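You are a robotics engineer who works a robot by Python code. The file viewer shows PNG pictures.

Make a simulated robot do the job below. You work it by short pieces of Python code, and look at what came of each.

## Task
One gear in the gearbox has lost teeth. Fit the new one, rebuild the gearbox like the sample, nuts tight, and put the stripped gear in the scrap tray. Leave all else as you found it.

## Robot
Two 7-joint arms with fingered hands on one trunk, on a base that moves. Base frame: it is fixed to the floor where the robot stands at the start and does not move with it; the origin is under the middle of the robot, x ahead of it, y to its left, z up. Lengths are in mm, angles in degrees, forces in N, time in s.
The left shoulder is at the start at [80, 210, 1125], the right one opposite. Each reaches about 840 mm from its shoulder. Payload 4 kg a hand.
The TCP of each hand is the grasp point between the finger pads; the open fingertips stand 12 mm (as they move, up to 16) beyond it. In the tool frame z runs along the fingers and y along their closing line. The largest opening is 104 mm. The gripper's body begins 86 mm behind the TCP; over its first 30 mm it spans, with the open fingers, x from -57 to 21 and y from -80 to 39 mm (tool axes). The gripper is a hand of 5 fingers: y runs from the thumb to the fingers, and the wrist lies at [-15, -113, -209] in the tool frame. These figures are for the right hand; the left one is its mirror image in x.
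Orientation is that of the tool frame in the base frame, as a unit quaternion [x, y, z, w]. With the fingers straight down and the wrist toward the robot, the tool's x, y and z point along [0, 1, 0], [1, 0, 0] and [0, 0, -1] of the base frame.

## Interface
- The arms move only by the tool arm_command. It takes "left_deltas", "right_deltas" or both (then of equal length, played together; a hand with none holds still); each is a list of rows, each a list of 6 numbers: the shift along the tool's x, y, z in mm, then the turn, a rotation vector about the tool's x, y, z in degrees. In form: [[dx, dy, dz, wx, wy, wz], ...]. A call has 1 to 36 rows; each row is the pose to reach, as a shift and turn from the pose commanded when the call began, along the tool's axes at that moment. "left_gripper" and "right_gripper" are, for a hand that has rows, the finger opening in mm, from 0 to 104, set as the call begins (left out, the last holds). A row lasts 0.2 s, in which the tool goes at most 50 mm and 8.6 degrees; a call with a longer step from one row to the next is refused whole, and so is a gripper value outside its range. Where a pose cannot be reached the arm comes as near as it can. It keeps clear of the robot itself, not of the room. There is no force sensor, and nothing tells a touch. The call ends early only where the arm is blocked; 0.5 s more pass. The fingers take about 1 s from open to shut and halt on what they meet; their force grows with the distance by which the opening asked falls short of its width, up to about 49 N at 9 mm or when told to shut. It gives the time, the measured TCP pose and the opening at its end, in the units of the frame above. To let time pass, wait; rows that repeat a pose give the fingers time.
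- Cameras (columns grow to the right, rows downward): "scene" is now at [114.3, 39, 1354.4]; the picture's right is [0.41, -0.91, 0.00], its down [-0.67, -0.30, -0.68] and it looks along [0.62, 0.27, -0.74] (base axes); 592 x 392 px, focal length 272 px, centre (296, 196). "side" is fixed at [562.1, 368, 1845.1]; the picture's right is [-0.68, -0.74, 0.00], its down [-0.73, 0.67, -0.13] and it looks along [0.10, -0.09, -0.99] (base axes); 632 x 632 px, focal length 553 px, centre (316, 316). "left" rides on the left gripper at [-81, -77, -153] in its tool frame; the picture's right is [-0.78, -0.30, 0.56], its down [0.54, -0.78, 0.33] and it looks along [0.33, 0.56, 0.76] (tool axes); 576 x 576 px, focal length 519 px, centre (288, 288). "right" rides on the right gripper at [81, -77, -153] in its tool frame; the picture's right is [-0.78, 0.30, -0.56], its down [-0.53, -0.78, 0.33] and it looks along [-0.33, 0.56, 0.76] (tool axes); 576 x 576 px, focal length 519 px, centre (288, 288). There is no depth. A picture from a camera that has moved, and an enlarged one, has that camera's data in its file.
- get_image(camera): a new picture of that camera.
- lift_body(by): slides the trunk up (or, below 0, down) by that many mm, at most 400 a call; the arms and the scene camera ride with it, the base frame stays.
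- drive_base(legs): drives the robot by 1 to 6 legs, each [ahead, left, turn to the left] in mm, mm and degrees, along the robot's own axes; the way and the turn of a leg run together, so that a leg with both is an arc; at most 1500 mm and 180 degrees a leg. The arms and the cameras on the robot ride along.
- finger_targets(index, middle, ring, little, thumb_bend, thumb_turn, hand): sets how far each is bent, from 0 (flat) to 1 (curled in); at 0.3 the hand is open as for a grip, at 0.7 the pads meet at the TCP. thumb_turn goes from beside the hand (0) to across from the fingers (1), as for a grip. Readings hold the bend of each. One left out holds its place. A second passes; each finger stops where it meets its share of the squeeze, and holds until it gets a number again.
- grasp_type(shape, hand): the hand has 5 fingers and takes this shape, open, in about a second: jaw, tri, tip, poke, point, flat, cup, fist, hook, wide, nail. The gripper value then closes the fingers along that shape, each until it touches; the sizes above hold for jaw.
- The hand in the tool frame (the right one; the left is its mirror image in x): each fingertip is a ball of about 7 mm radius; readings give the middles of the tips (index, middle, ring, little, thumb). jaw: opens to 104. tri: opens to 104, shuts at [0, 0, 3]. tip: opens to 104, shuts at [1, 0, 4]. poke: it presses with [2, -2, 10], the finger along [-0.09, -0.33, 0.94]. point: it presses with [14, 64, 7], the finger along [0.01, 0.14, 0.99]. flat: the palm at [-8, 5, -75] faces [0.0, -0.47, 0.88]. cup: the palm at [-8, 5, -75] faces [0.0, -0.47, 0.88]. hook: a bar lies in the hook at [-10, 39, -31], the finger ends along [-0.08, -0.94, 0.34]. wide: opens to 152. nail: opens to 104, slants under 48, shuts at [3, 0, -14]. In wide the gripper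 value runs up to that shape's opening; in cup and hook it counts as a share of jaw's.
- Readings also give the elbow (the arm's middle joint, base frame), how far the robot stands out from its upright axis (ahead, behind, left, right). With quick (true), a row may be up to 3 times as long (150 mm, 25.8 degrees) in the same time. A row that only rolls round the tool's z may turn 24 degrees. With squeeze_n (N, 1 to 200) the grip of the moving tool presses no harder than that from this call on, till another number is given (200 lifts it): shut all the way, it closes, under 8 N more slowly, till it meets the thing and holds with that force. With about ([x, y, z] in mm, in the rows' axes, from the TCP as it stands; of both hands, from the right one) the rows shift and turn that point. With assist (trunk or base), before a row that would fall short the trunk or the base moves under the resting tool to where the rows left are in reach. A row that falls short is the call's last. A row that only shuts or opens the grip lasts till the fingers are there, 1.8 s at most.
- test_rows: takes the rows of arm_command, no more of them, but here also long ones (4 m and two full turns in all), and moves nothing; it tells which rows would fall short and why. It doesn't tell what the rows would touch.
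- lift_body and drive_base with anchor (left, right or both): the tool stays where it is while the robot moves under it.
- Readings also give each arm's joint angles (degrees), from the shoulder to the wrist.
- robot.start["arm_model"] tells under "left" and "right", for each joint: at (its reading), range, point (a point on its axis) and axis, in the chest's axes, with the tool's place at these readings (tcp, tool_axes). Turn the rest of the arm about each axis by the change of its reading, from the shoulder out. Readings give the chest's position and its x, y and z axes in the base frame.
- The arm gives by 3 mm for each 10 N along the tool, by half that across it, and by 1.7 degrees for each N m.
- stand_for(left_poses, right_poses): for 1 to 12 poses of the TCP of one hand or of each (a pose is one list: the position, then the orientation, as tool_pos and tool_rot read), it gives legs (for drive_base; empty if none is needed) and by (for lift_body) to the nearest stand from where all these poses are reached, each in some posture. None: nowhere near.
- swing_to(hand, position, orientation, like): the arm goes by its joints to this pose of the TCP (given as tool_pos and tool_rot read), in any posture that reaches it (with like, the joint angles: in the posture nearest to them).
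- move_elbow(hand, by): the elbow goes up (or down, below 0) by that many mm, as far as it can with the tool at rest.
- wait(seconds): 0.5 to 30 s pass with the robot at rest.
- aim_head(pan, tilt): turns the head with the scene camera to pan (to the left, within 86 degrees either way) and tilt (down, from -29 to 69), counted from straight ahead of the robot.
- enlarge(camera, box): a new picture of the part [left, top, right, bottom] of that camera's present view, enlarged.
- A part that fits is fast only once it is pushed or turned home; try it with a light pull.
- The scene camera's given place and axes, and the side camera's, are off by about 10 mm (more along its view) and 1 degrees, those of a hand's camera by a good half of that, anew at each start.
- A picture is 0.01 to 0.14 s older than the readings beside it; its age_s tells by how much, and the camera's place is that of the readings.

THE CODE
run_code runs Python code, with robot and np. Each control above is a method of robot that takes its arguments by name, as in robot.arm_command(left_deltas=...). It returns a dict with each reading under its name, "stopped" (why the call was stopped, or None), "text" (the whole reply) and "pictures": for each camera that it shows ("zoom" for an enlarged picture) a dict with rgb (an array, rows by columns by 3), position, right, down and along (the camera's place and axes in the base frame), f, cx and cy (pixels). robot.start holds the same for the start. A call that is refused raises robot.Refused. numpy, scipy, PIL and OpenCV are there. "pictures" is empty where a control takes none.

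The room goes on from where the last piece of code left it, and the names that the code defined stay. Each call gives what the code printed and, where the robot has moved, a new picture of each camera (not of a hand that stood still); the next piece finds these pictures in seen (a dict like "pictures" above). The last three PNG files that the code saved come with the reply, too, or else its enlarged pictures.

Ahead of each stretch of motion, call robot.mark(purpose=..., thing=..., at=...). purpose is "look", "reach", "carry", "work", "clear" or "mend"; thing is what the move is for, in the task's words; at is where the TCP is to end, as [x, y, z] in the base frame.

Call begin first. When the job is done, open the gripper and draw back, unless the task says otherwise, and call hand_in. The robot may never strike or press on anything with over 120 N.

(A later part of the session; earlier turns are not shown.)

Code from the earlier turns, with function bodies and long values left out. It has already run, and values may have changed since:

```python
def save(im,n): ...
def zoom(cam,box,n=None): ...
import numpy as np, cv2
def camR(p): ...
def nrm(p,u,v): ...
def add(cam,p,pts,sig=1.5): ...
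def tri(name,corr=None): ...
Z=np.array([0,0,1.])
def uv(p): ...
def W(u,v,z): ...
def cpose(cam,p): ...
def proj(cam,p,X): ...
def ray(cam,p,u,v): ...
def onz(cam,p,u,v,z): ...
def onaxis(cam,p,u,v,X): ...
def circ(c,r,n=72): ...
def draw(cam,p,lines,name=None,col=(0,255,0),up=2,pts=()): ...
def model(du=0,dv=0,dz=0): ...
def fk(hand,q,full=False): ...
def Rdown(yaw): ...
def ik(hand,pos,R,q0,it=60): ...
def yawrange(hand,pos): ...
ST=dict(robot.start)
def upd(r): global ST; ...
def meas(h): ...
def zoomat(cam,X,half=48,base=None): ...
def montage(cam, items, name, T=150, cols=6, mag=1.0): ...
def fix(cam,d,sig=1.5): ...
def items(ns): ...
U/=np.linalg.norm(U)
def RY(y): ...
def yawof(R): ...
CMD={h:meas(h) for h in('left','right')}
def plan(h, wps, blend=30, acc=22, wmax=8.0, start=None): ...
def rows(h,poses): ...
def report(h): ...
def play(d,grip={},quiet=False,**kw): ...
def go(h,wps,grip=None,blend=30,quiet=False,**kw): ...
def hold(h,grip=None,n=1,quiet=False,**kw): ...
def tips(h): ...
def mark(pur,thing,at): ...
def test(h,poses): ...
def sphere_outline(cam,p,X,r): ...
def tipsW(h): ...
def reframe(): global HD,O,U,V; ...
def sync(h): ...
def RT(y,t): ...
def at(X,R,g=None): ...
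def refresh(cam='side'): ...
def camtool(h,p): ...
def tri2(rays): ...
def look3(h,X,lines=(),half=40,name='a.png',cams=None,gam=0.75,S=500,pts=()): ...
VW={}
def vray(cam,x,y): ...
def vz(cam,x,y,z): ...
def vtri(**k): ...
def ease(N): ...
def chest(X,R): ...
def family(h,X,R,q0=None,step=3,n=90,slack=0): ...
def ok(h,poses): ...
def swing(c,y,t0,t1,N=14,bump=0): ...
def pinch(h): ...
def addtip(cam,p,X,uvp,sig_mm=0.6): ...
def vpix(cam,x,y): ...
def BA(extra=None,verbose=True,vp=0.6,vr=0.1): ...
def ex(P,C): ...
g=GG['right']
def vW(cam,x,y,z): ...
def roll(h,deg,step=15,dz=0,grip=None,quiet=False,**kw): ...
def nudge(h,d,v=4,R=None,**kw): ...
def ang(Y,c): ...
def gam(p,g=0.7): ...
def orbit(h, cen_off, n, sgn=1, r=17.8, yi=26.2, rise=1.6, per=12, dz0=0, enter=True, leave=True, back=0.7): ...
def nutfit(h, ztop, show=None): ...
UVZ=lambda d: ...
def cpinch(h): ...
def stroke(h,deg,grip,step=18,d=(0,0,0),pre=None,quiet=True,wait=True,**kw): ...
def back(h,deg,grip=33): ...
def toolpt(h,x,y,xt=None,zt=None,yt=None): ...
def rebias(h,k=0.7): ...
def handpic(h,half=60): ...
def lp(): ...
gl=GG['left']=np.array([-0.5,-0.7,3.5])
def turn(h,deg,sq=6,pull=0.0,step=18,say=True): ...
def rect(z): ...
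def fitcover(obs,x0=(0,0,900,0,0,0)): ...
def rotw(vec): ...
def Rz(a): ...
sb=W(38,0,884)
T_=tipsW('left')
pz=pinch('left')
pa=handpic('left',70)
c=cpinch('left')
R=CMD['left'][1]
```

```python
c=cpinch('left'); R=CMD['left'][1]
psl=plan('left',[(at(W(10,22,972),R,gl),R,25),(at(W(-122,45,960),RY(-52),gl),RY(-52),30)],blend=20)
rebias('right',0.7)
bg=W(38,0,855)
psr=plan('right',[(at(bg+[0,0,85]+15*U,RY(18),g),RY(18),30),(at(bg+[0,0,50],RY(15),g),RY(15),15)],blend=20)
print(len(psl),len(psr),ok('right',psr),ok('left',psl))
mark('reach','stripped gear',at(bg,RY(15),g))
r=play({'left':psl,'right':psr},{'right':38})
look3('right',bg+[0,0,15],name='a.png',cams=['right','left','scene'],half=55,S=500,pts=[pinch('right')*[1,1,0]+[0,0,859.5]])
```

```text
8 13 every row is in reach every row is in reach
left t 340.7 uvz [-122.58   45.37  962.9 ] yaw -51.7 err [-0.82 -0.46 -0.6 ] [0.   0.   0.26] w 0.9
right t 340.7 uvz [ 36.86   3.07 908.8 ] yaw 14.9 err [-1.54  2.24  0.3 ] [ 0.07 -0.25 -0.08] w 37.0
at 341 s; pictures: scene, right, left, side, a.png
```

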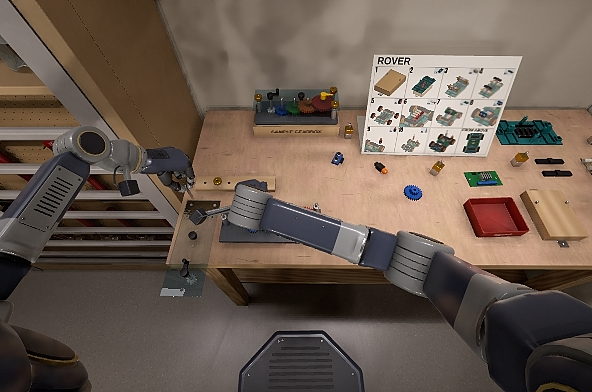

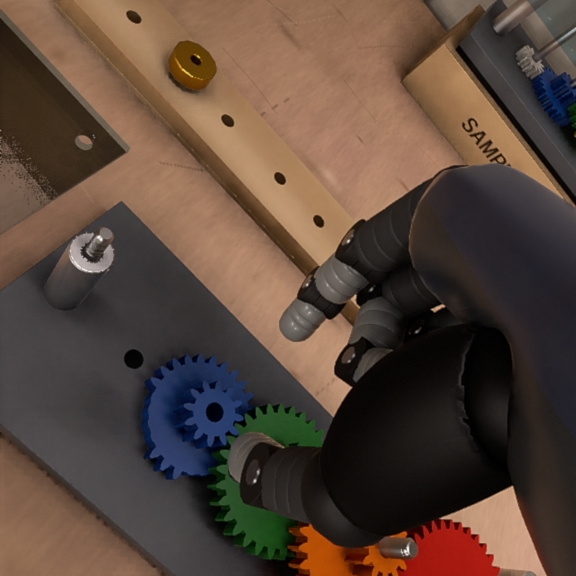

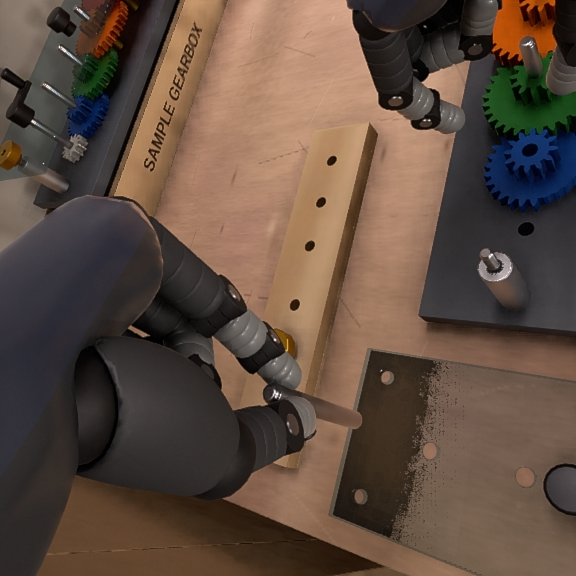

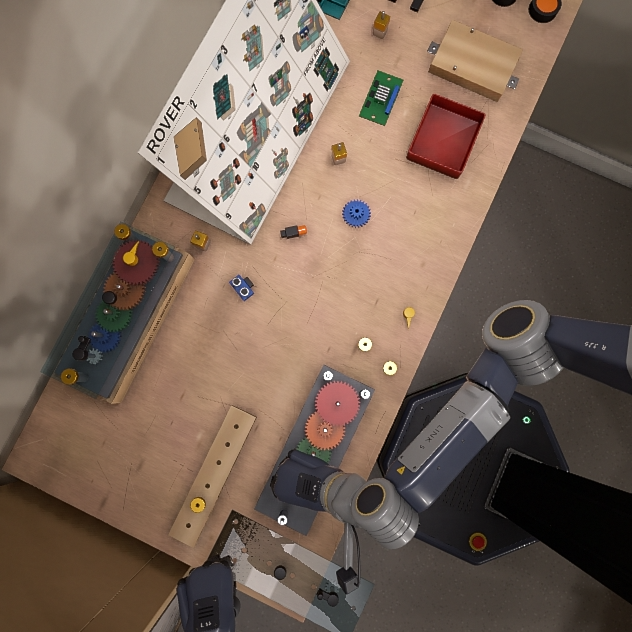

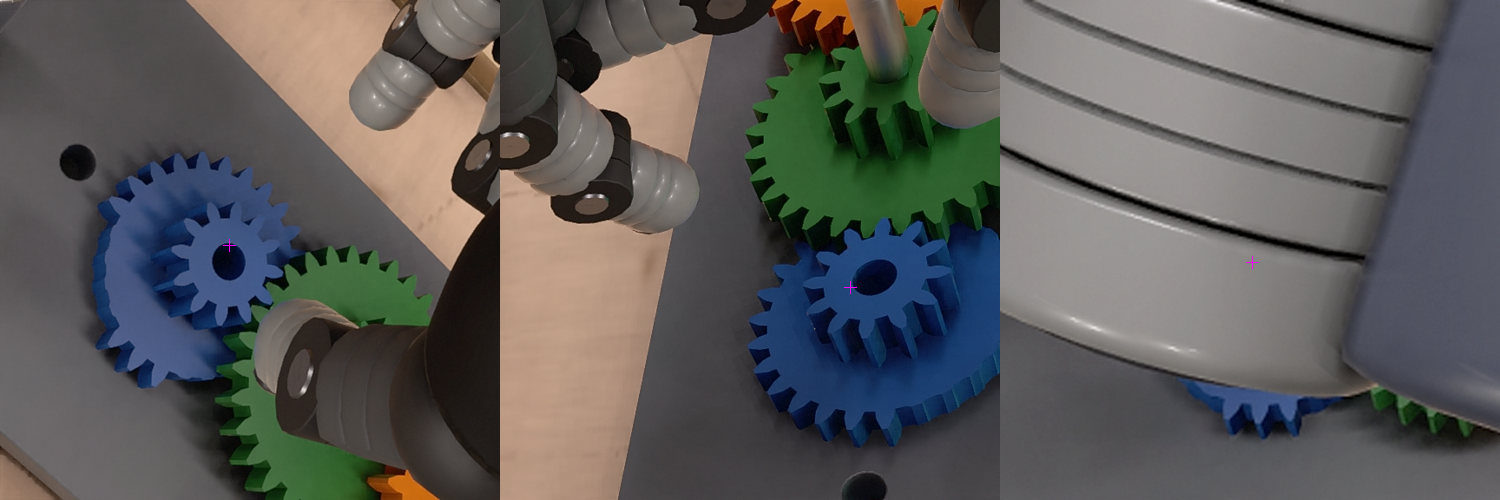

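```python
off=vW('right',228,262,859.5)-pinch('right'); off[2]=855.3-pinch('right')[2]; print(UVZ(off))
c=cpinch('right'); R=CMD['right'][1]
r=go('right',[(at(c+off*[1,1,0.4],R,g),R,16),(at(c+off,R,g),R,10)],blend=8)
look3('right',bg+[0,0,5],name='a.png',cams=['right','left'],half=45,S=600,pts=[pinch('right')*[1,1,0]+[0,0,859.5]])
```

```text
[  1.99  -3.1  -50.  ]
right t 342.2 uvz [ 41.13  -0.85 859.3 ] yaw 15.0 err [0.74 1.42 0.8 ] [ 0.07 -0.25  0.03] w 37.0
at 342 s; pictures: scene, right, side, a.png
```

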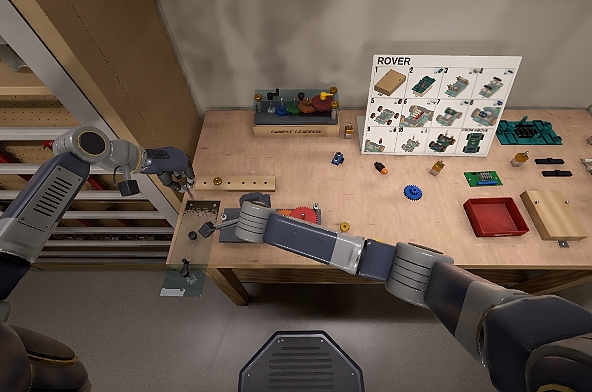

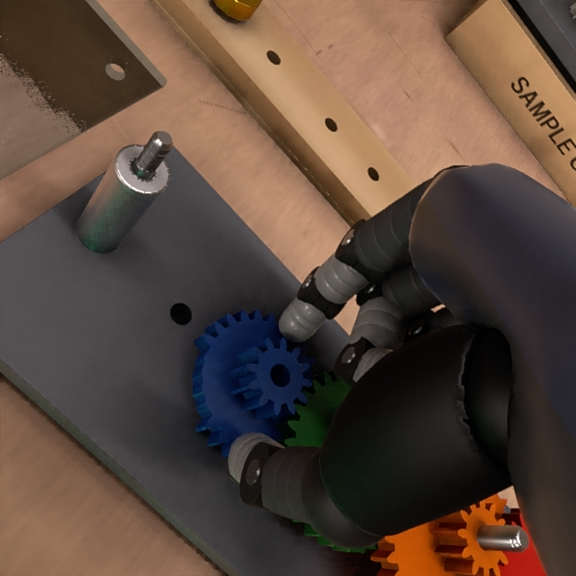

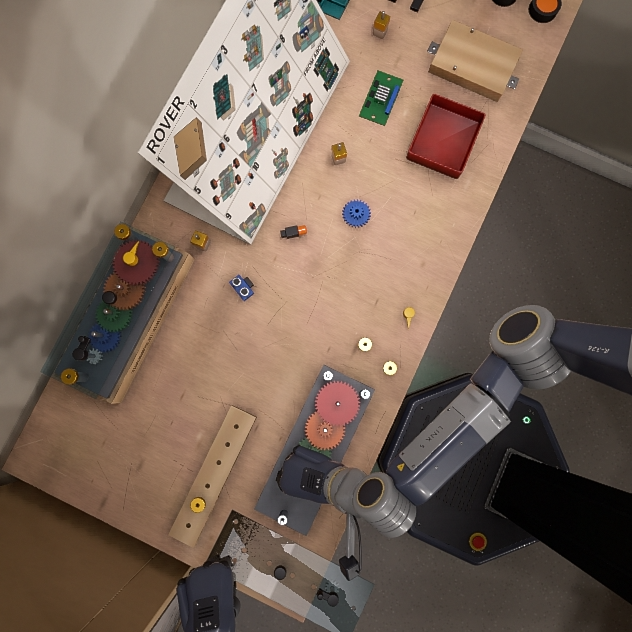

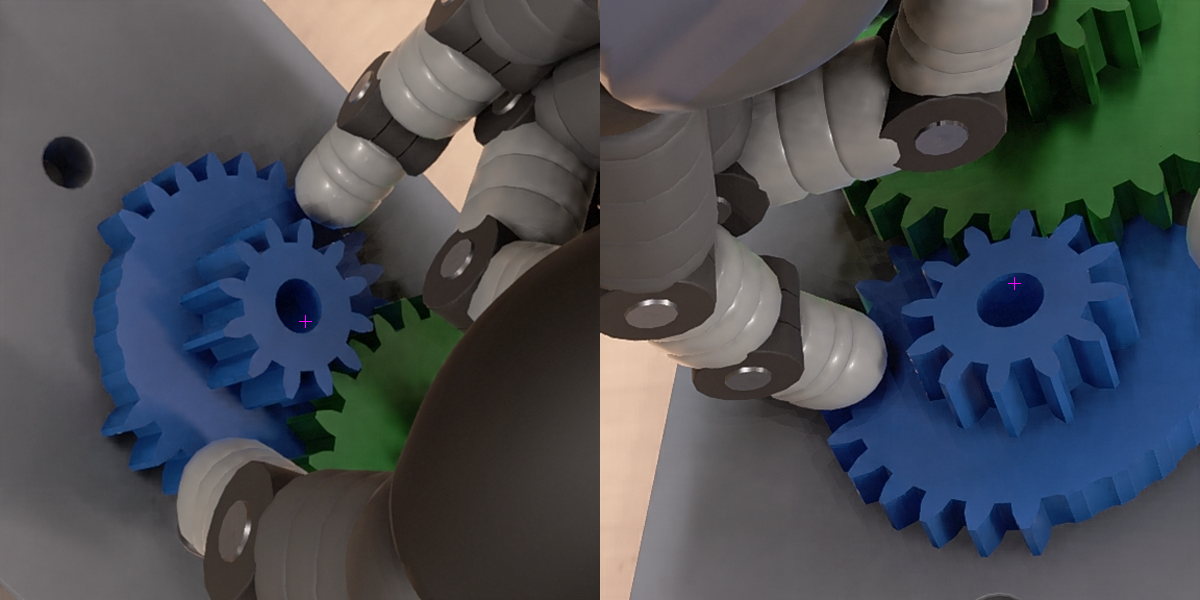

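```python
off=vW('right',298,306,859.5)-pinch('right'); off[2]=-0.3; print(UVZ(off))
r=nudge('right',off*0.8,grip=0,squeeze_n=6,quiet=True); r=hold('right',0); print(tips('right'))
BG=(CMD['right'][0].copy(),CMD['right'][1].copy())
pa=handpic('right',80)
if ST['right_gripper_width']>14:
    mark('work','slide the stripped gear out',CMD['right'][0]-23*U)
    r=nudge('right',-23*U,v=6); print(tips('right'))
save(np.hstack([pa,handpic('right',80)]),'a.png')
look3('right',bg-12*U,name='b.png',cams=['left'],half=50,S=450)
```

```text
[-2.35  1.01 -0.3 ]
right t 343.5 uvz [ 36.78  -0.44 858.8 ] yaw 14.9 err [-1.73  1.02  0.54] [ 0.07 -0.25 -0.08] w 22.8
[[ -1.   17.8   3.6]
 [ -8.4  -3.9 -51.1]
 [  0.  -18.1   3.1]]
right t 344.7 uvz [ 13.3   -1.46 858.7 ] yaw 14.9 err [-2.21 -0.01  0.44] [ 0.14 -0.33 -0.08] w 22.8
[[ -1.   17.8   3.6]
 [ -8.3  -1.9 -59.6]
 [  0.  -18.1   3.1]]
at 345 s; pictures: scene, right, side, a.png, b.png
```

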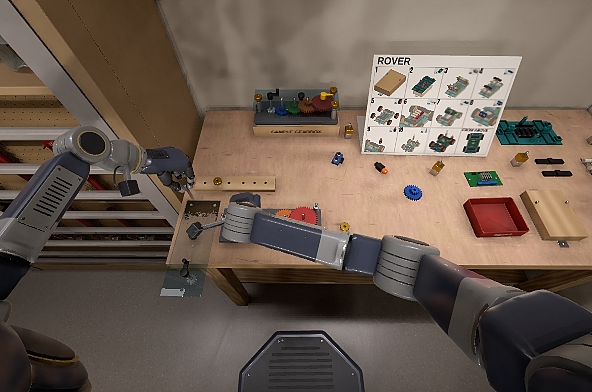

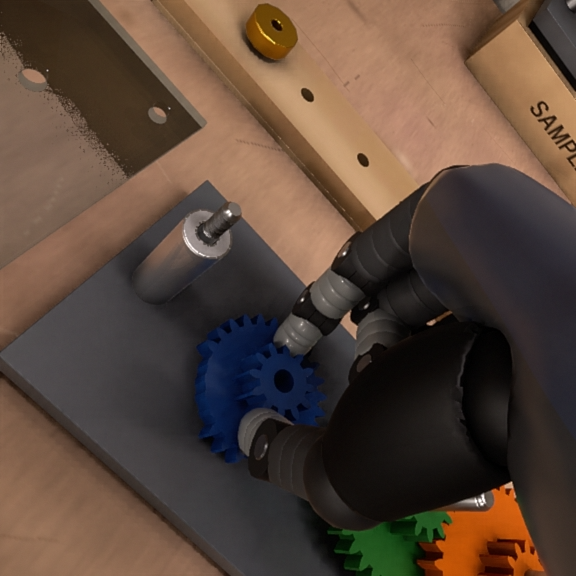

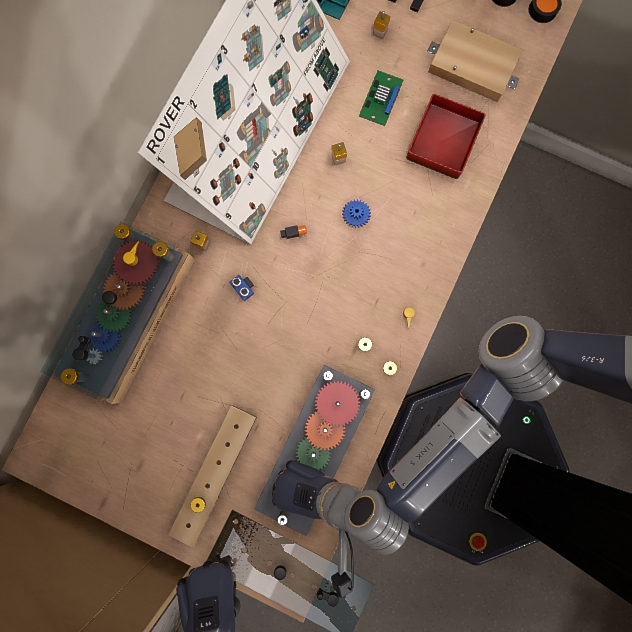

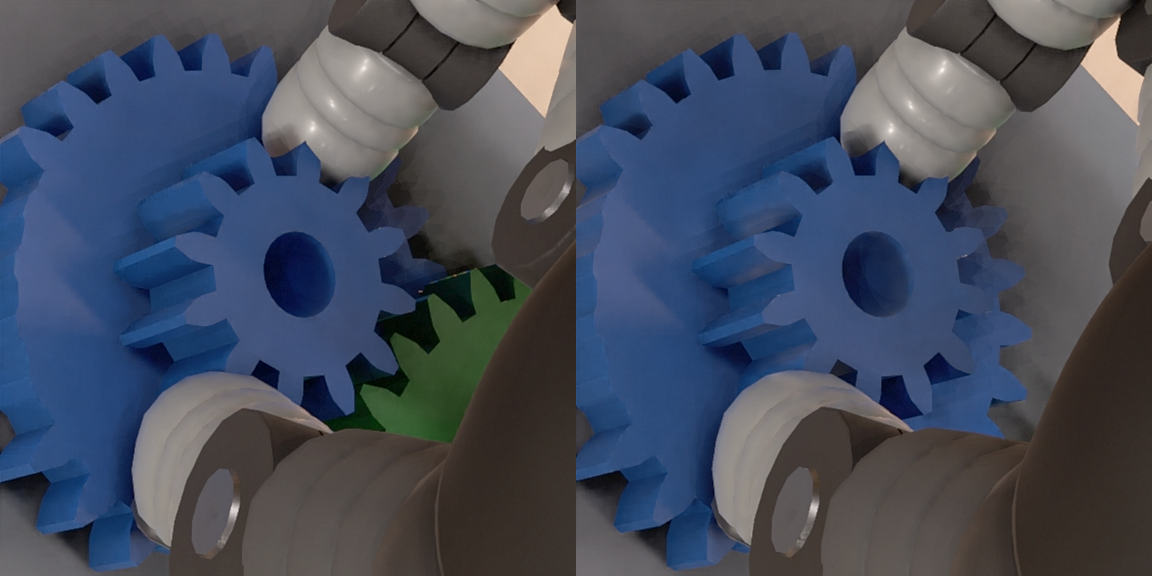

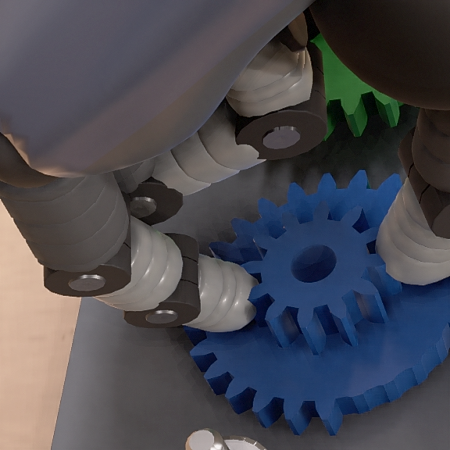

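```python
print(pinch('right'), cpinch('right'), pinch('left'), cpinch('left'))
print({k:v for k,v in ST.items() if k not in ('pictures','text')})
r=robot.get_image(camera='side'); save(r['pictures']['side']['rgb'],'s.png')
r=robot.get_image(camera='scene'); save(r['pictures']['scene']['rgb'],'sc.png')
r=robot.get_image(camera='right'); save(r['pictures']['right']['rgb'],'r.png')
```

```text
[464.4  508.35 855.2 ] [465.19 506.31 854.76] [458.65 652.23 959.6 ] [459.37 651.23 960.  ]
{'stopped': None, 'time_s': 344.7, 'left_tool_pos': [459.5, 652.3, 963.1], 'left_tool_rot': [0.868, 0.497, 0.001, 0.0], 'left_gripper_width': 0.9, 'left_shape': 'tip', 'left_bend': [0.68, 0.99, 1.0, 1.0, 0.69, 1.0], 'left_fingertips': [[-1.0, 7.1, 3.9], [7.7, -1.1, -57.1], [25.1, -5.3, -63.8], [36.3, -5.7, -68.9], [-0.5, -9.7, 2.9]], 'left_joint angles': [68.0, 56.8, -81.9, 79.4, 83.4, -65.2, -50.3], 'left_elbow': [70.0, 664.2, 1156.2], 'right_tool_pos': [465.3, 508.3, 858.7], 'right_tool_rot': [0.452, 0.892, -0.001, 0.003], 'right_gripper_width': 22.8, 'right_shape': 'tip', 'right_bend': [0.61, 1.0, 1.0, 1.0, 0.61, 1.0], 'right_fingertips': [[-1.0, 17.8, 3.6], [-8.3, -1.9, -59.6], [-25.9, -3.7, -65.9], [-36.3, -4.8, -71.1], [0.0, -18.1, 3.1]], 'right_joint angles': [-17.2, 38.2, -62.5, 62.8, -0.1, -65.4, 65.3], 'right_elbow': [404.8, 127.0, 1083.5], "right joints allow a turn about the tool's z of": [70.0, -110.0], 'trunk travel left (down, up)': [-699.0, 141.0], 'robot x, y, heading': [102.9, 191.5, 22.5], 'stands out': [572.0, 270.0, 518.0, 289.0], 'chest position': [103.2, 194.2, 1325.5], 'chest axes': [[0.9234, 0.3838, -0.0024], [-0.3838, 0.9234, -0.0016], [0.0016, 0.0024, 1.0]], 'head pan, tilt': [-0.1, 58.0]}
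at 345 s; pictures: s.png, sc.png, r.png
```

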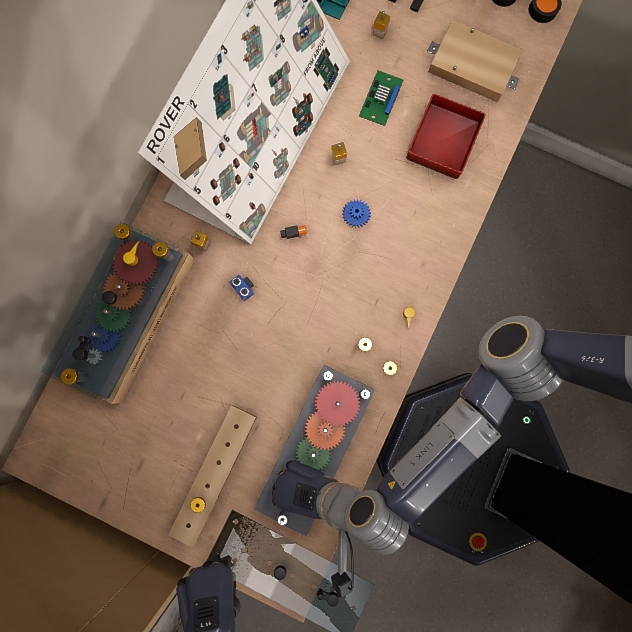

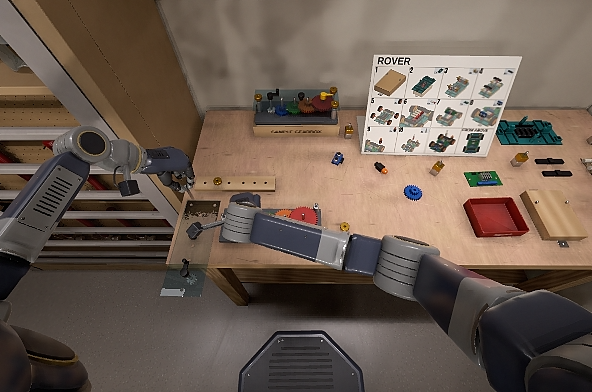

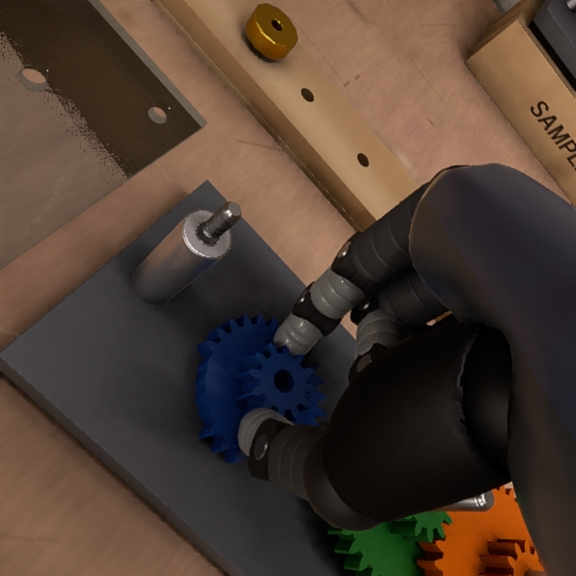

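```python
look3('right',W(725,25,840),half=110,cams=['scene','side'],name='a.png',lines=[np.array([W(661,-28,853),W(790,-28,853),W(790,80,853),W(661,80,853),W(661,-28,853)])],S=600)
look3('right',W(519,118,835),half=45,cams=['scene','side'],name='b.png',lines=[circ(W(519,118,829),27),circ(W(519,118,841),13.2)],S=600)
print(uv(cpinch('right')), yawof(CMD['right'][1]))
for yaw in (15,-15,-30):
    R=RY(yaw)
    ps=plan('right',[(CMD['right'][0]+Z*90,CMD['right'][1],25),(at(W(300,0,970),RY((15+yaw)/2)),RY((15+yaw)/2),45),(at(W(715,25,930),R),R,45),(at(W(715,25,842),R),R,15)])
    print(yaw,len(ps),ok('right',ps[:36]))
```

```text
[ 15.11  -2.29 854.76] 15.0
15 27 every row is in reach
-15 27 every row is in reach
-30 27 every row is in reach
at 345 s; pictures: scene, side, a.png, b.png
```

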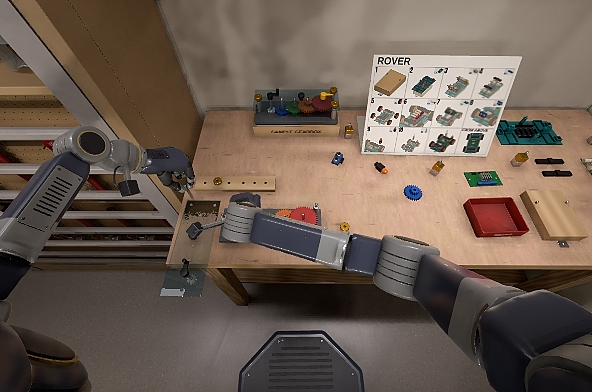

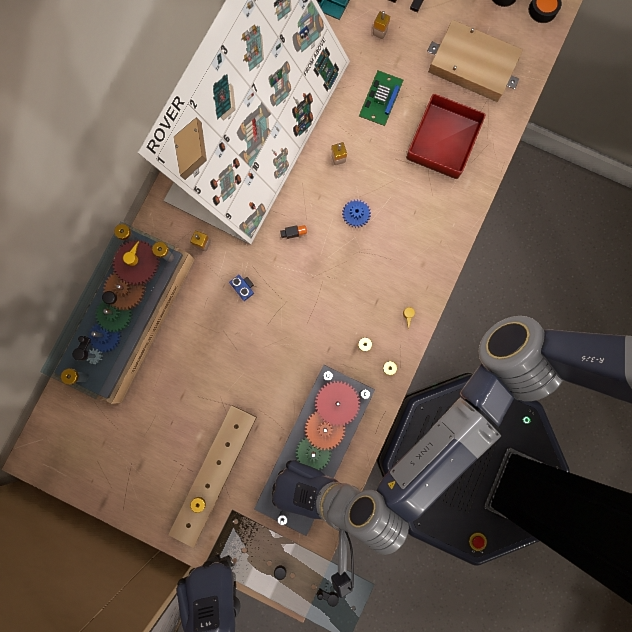

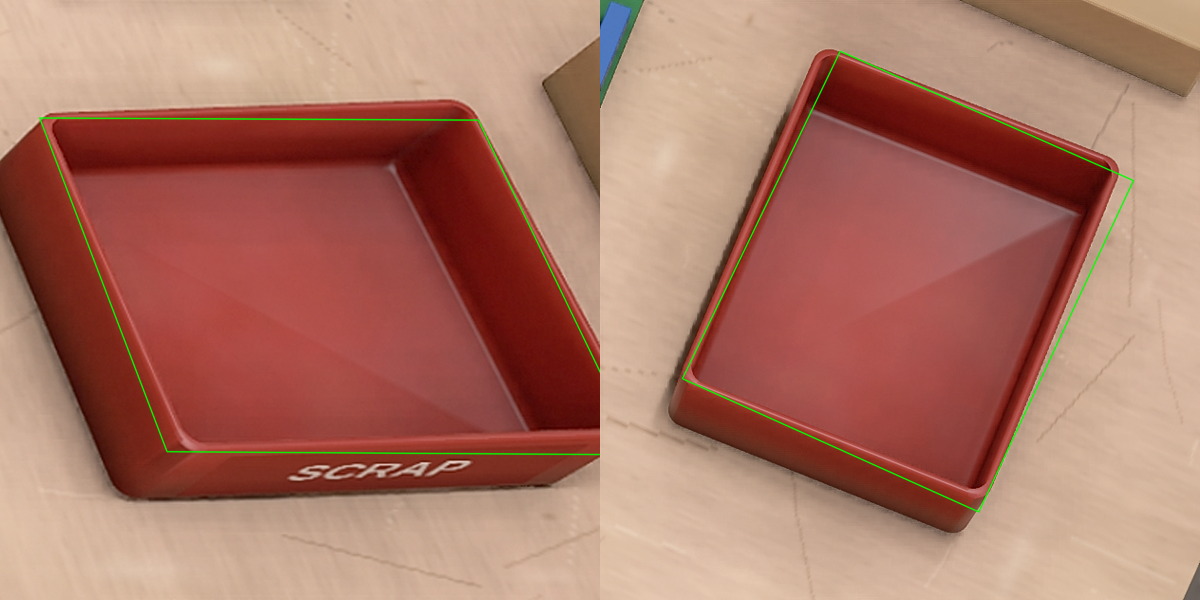

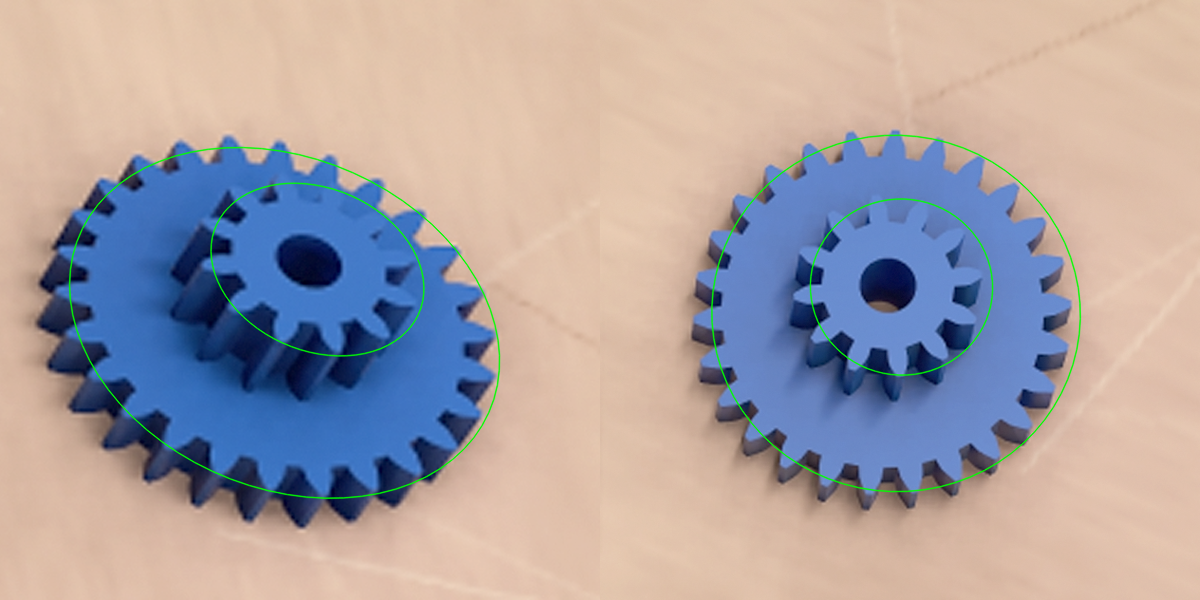

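```python
R=RY(0); Rm=RY(8)
tgt=at(W(722,29,841),R)
mark('carry','stripped gear',tgt)
ps=plan('right',[(CMD['right'][0]+Z*25,CMD['right'][1],12),(CMD['right'][0]+Z*100,CMD['right'][1],28),(at(W(330,8,962),Rm),Rm,42),(at(W(722,29,925),R),R,42),(at(W(722,29,865),R),R,22),(tgt,R,9)],blend=[10,25,60,45,10])
print(len(ps),ok('right',ps))
for p,Rr in ps: print(uv(p+Rr@g).round(0),end=' ')
play({'right':ps})
print(uv(pinch('right')),ST['right_gripper_width'])
```

```text
28 every row is in reach
[ 15.  -2. 866.] [ 15.  -2. 878.] [ 15.  -2. 898.] [ 15.  -2. 926.] [ 21.  -2. 948.] [ 51.  -1. 956.] [ 92.   0. 957.] [134.   2. 958.] [176.   3. 958.] [218.   4. 959.] [259.   6. 960.] [301.   7. 961.] [343.   9. 960.] [384.  11. 957.] [426.  13. 953.] [468.  15. 949.] [509.  17. 945.] [551.  20. 941.] [592.  22. 937.] [634.  24. 933.] [675.  26. 929.] [709.  28. 922.] [720.  29. 908.] [722.  29. 888.] [722.  29. 868.] [722.  29. 858.] [722.  29. 849.] [722.  29. 841.] right t 351.3 uvz [721.34  30.25 847.  ] yaw -0.1 err [-0.96  0.75  2.5 ] [ 0.16 -0.44 -0.14] w 20.4
[720.76  29.56 843.49] 20.4
at 351 s; pictures: scene, right, side
```

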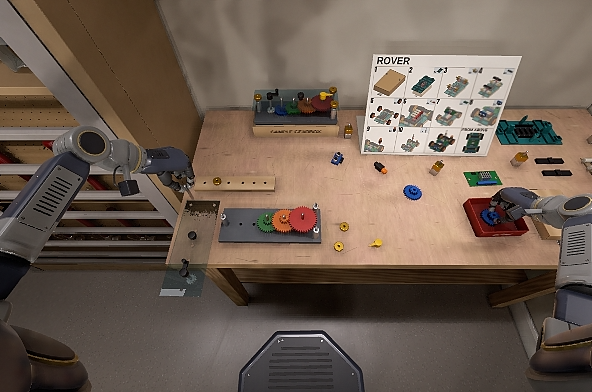

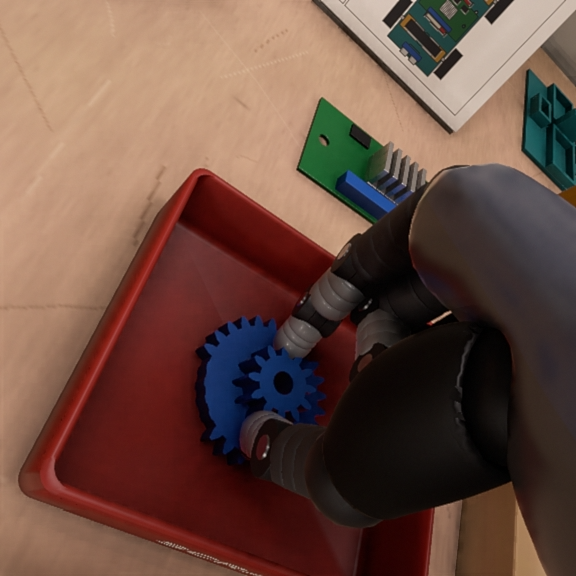

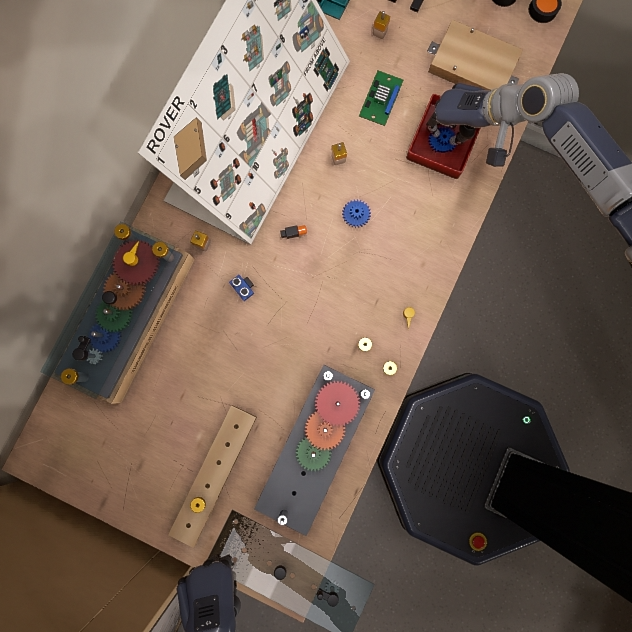

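```python
nudge('right',[0,0,-4.5],v=4)
print(uv(pinch('right')))
look3('right',W(38,0,842),half=45,cams=['scene','side'],name='b.png',lines=[circ(W(38,0,839.3),4.3),circ(W(0,0,839.3),4.3),circ(W(80,0,892.7),4),circ(W(80,0,856),31)],S=700)
look3('right',pinch('right'),half=45,cams=['right','scene'],name='a.png',S=500)
```

```text
right t 352.2 uvz [721.37  30.34 844.  ] yaw -0.2 err [-0.93  0.84  4.  ] [ 0.26 -0.38 -0.24] w 19.9
[720.8   29.66 840.49]
at 352 s; pictures: scene, side, b.png, a.png
```

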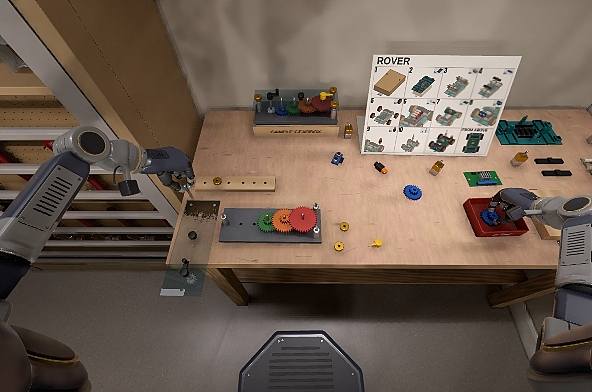

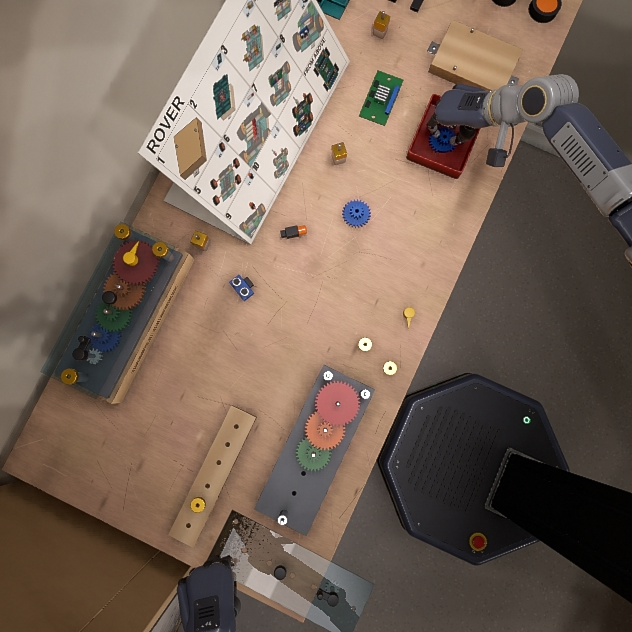

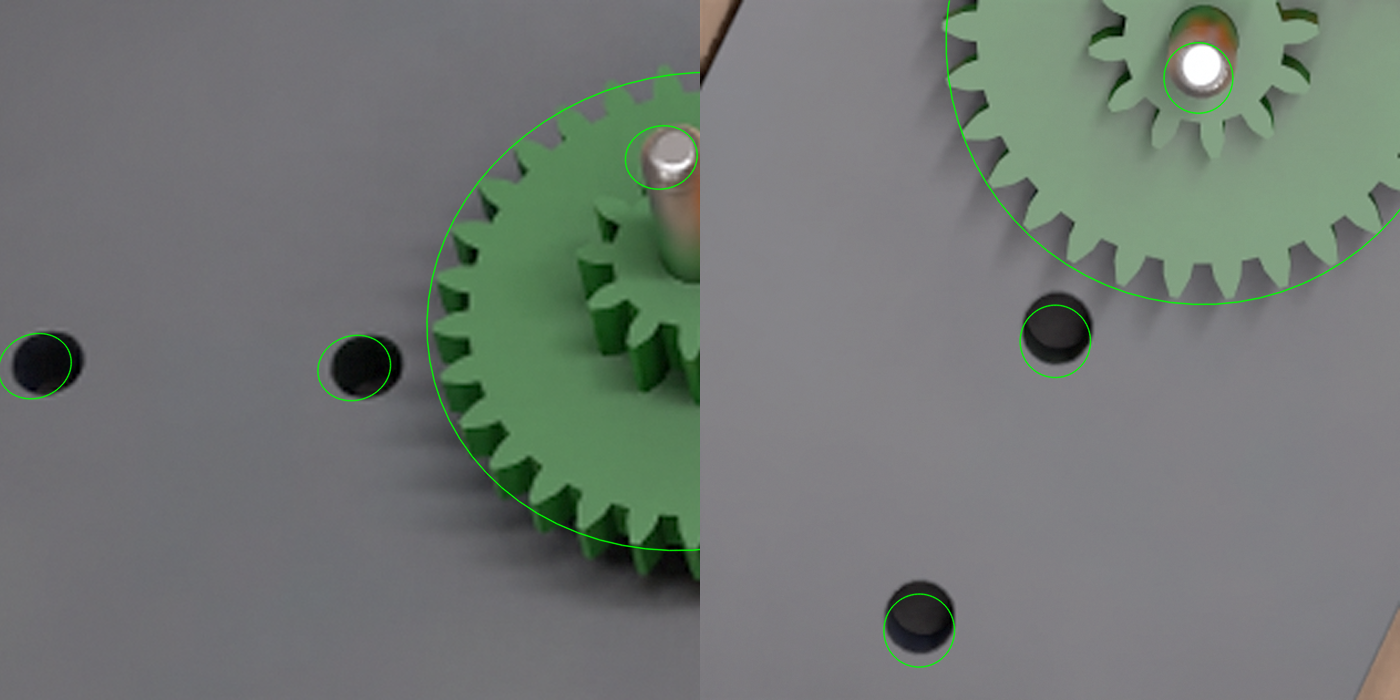

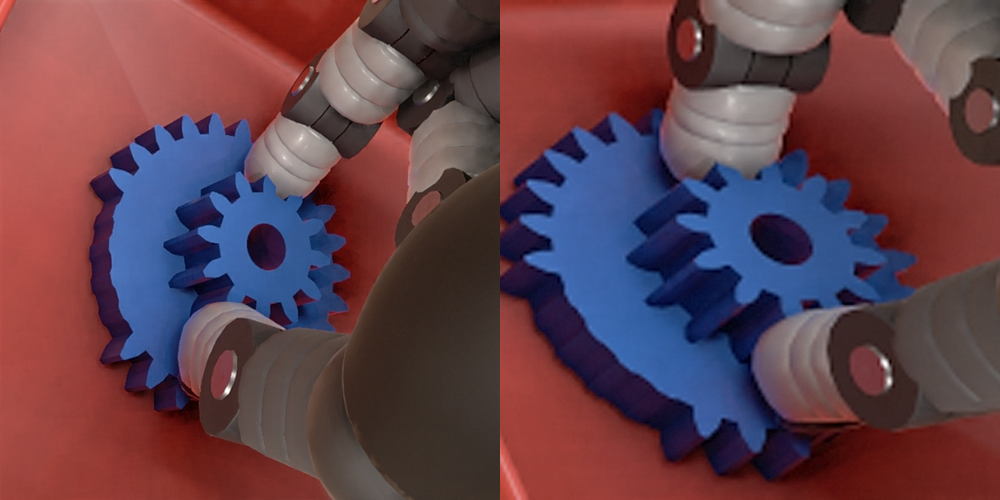

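```python
look3('right',W(38,0,842),half=45,cams=['scene','side'],name='b.png',S=700)
HB=vW('side',1057,328,839.3); HI=vW('side',920,617,839.3); print(uv(HB),uv(HI), vz('scene',366,366,839.3), vz('scene',48,362,839.3))
GC=vW('side',1201,64,892.7); print('green',uv(GC))
for xy in [(1074,258),(1030,226),(1121,285),(1174,298),(991,185)]:
    q=vz('side',*xy,857); d=q-uv(GC); print(q, np.hypot(d[0],d[1]), np.degrees(np.arctan2(d[1],d[0]))%360)
look3('right',W(517.5,119,835),half=35,cams=['scene','side'],name='a.png',S=700)
```

```text
[ 39.51   0.51 839.3 ] [  1.48   0.61 839.3 ] [ 39.37   0.26 839.3 ] [  1.5    0.54 839.3 ]
green [ 81.56   0.42 892.7 ]
[ 50.39   2.89 857.  ] 31.267407255899897 175.46789067233394
[ 51.46   9.29 857.  ] 31.37819808888964 163.57328660292262
[ 50.    -3.58 857.  ] 31.809388832030656 187.2156286769033
[ 51.4   -9.97 857.  ] 31.898537399274947 199.0163863849222
[ 53.74  15.62 857.  ] 31.69623701287603 151.3391006281681
at 352 s; pictures: b.png, a.png
```

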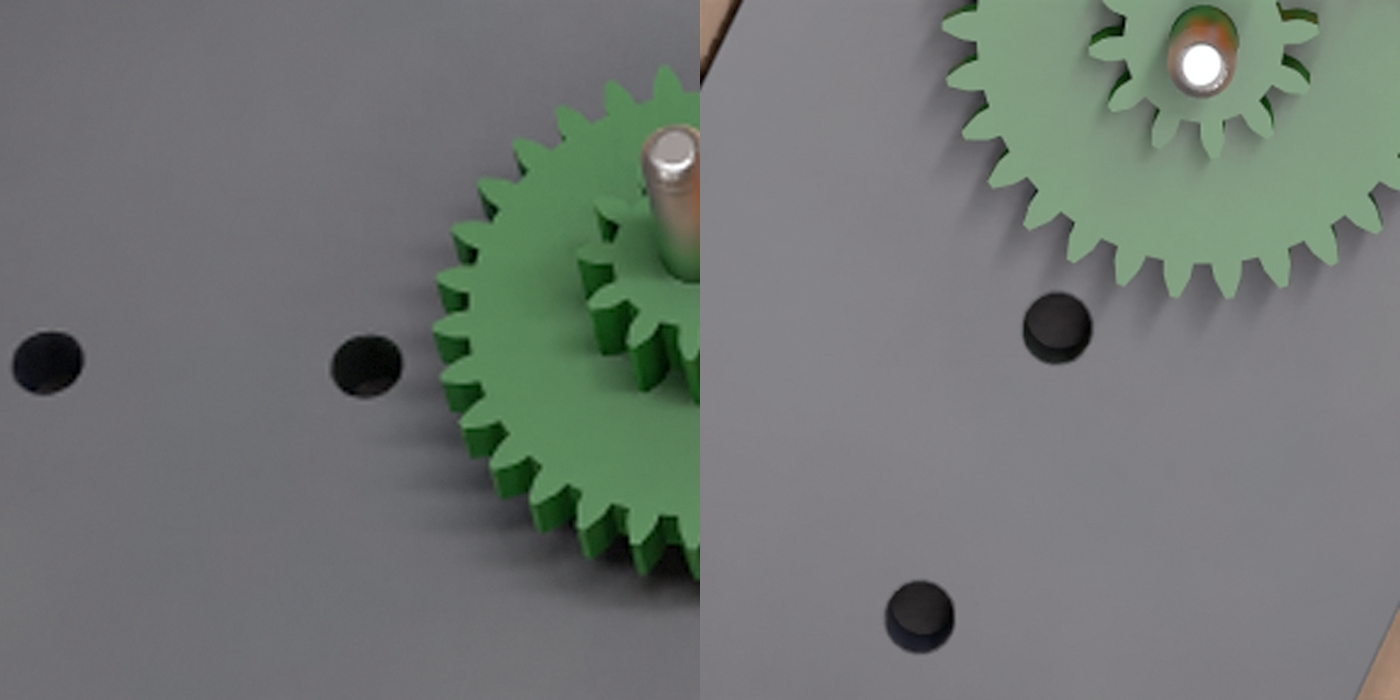

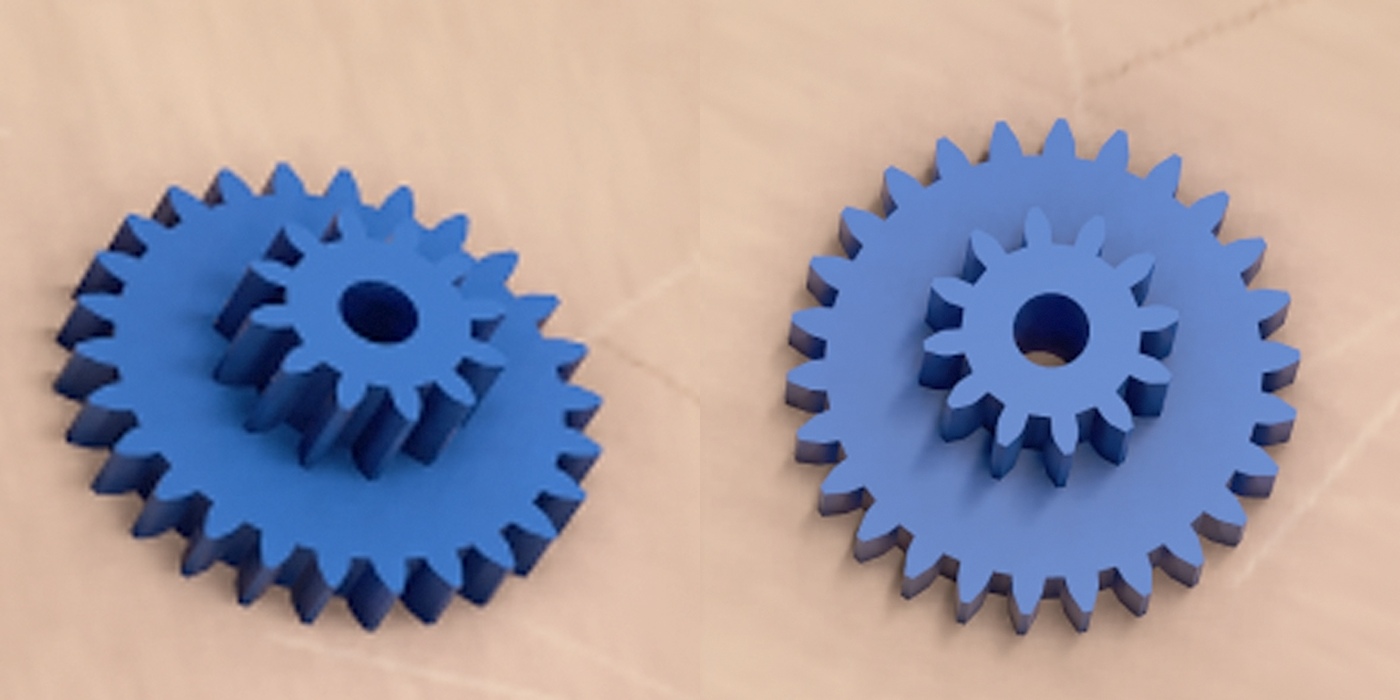

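```python
NG=vtri(side=(1052,329),scene=(379,312))
c=vz('side',1052,329,841); print(c, vz('scene',379,312,841))
for xy in [(1179,317),(1170,375),(1036,206),(923,345),(1068,455)]:
    d=vz('side',*xy,841)-c; print(np.hypot(d[0],d[1]), np.degrees(np.arctan2(d[1],d[0]))%30)
```

```text
tri [518.94 119.93 839.81] [0.05, 0.05]
[518.51 119.85 841.  ] [518.39 119.14 841.  ]
13.61631680278257 1.1040140958667948
13.52595016622969 3.5061146124106273
13.687998543351247 2.3126227961016284
13.878723632688411 2.8304023319607268
13.969288431979344 2.143434408094805
at 352 s; pictures: none, as the robot has not moved
```

```python
mark('clear','stripped gear',CMD['right'][0]+Z*60)
hold('right',42)
R=RY(17.4); NGc=W(518.6,119.7,837)
tgt=at(NGc+Z*16,R)
mark('reach','new gear',at(NGc,R))
ps=plan('right',[(CMD['right'][0]+Z*62,CMD['right'][1],25),(at(NGc+Z*58,R),R,42),(tgt,R,16)],blend=[22,28])
for p,Rr in ps: print(uv(p+Rr@g).round(0),end=' ')
t=ok('right',ps); print(t)
if 'every' in t:
    play({'right':ps})
    look3('right',NGc+Z*3,half=40,cams=['right','side'],lines=[circ(pinch('right')*[1,1,0]+Z*841,4),circ(pinch('right')*[1,1,0]+Z*841,13.7)],S=600)
    print(uv(pinch('right')))
```

```text
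right t 353.7 uvz [722.48  29.59 843.  ] yaw -0.1 err [0.18 0.09 3.  ] [ 0.16 -0.03 -0.14] w 46.9
[722.  29. 852.] [722.  29. 876.] [716.  31. 894.] [688.  44. 898.] [652.  60. 897.] [615.  76. 897.] [578.  93. 896.] [542. 109. 895.] [523. 117. 890.] [519. 119. 879.] [518. 119. 864.] [518. 119. 853.] every row is in reach
right t 356.7 uvz [514.02 121.19 855.8 ] yaw 17.3 err [-4.72  0.93 -0.7 ] [-0.08 -0.08 -0.07] w 43.3
[513.66 120.34 852.3 ]
at 357 s; pictures: scene, right, side, a.png
```

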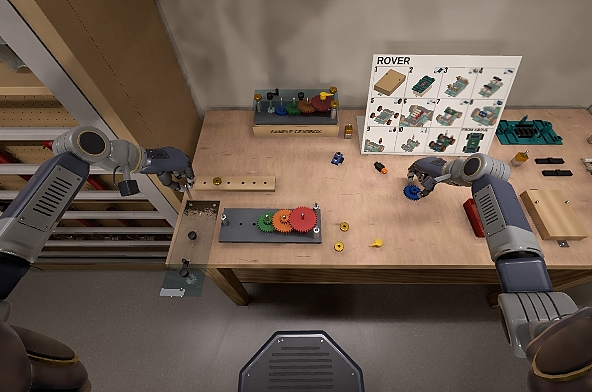

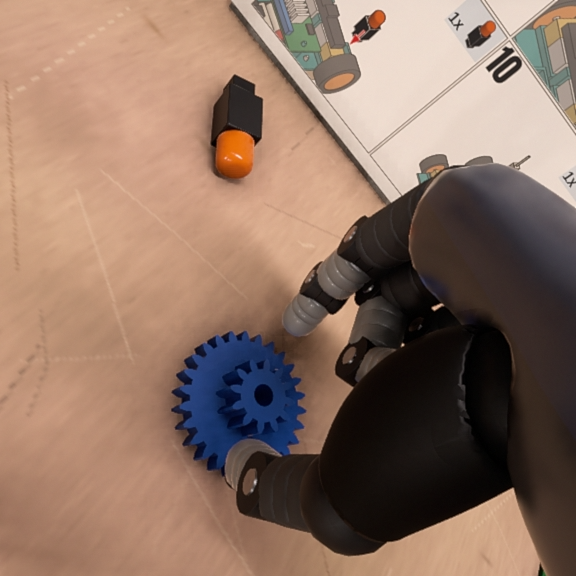

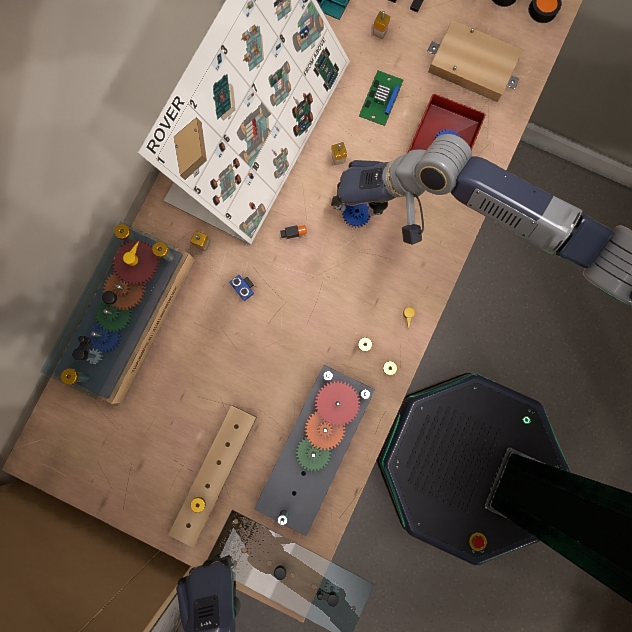

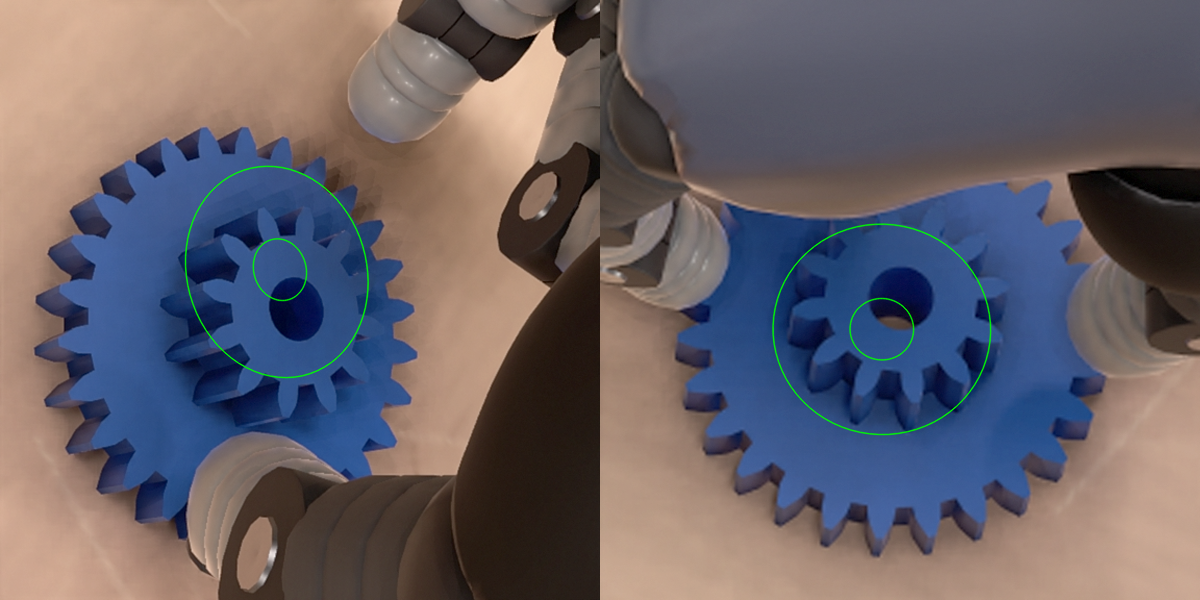

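```python
X=vtri(right=(296,310),side=(901,298)); a=vW('right',296,310,841); print(uv(a))
off=(a-pinch('right'))*[1,1,0]; print(UVZ(off))
d=off*0.85+Z*(837.3-pinch('right')[2])
go('right',[(CMD['right'][0]+off*0.85+Z*-7,CMD['right'][1],7),(CMD['right'][0]+d,CMD['right'][1],6)],blend=4)
look3('right',NGc+Z*3,half=40,cams=['right','side'],lines=[circ(pinch('right')*[1,1,0]+Z*841,4),circ(pinch('right')*[1,1,0]+Z*841,13.7)],S=600)
print(uv(pinch('right')),tipsW('right'))
```

```text
tri [519.87 120.22 836.9 ] [0.15, 0.15]
[518.69 117.98 841.  ]
[ 5.03 -2.36  0.  ]
right t 357.7 uvz [522.56 118.61 842.5 ] yaw 17.3 err [-0.45  0.35  1.  ] [-0.08 -0.08 -0.07] w 43.3
[522.2  117.76 839.  ] [[783.96  94.98 838.55]
 [765.5   68.1  889.51]
 [739.53  58.79 839.35]]
at 358 s; pictures: scene, right, side, a.png
```

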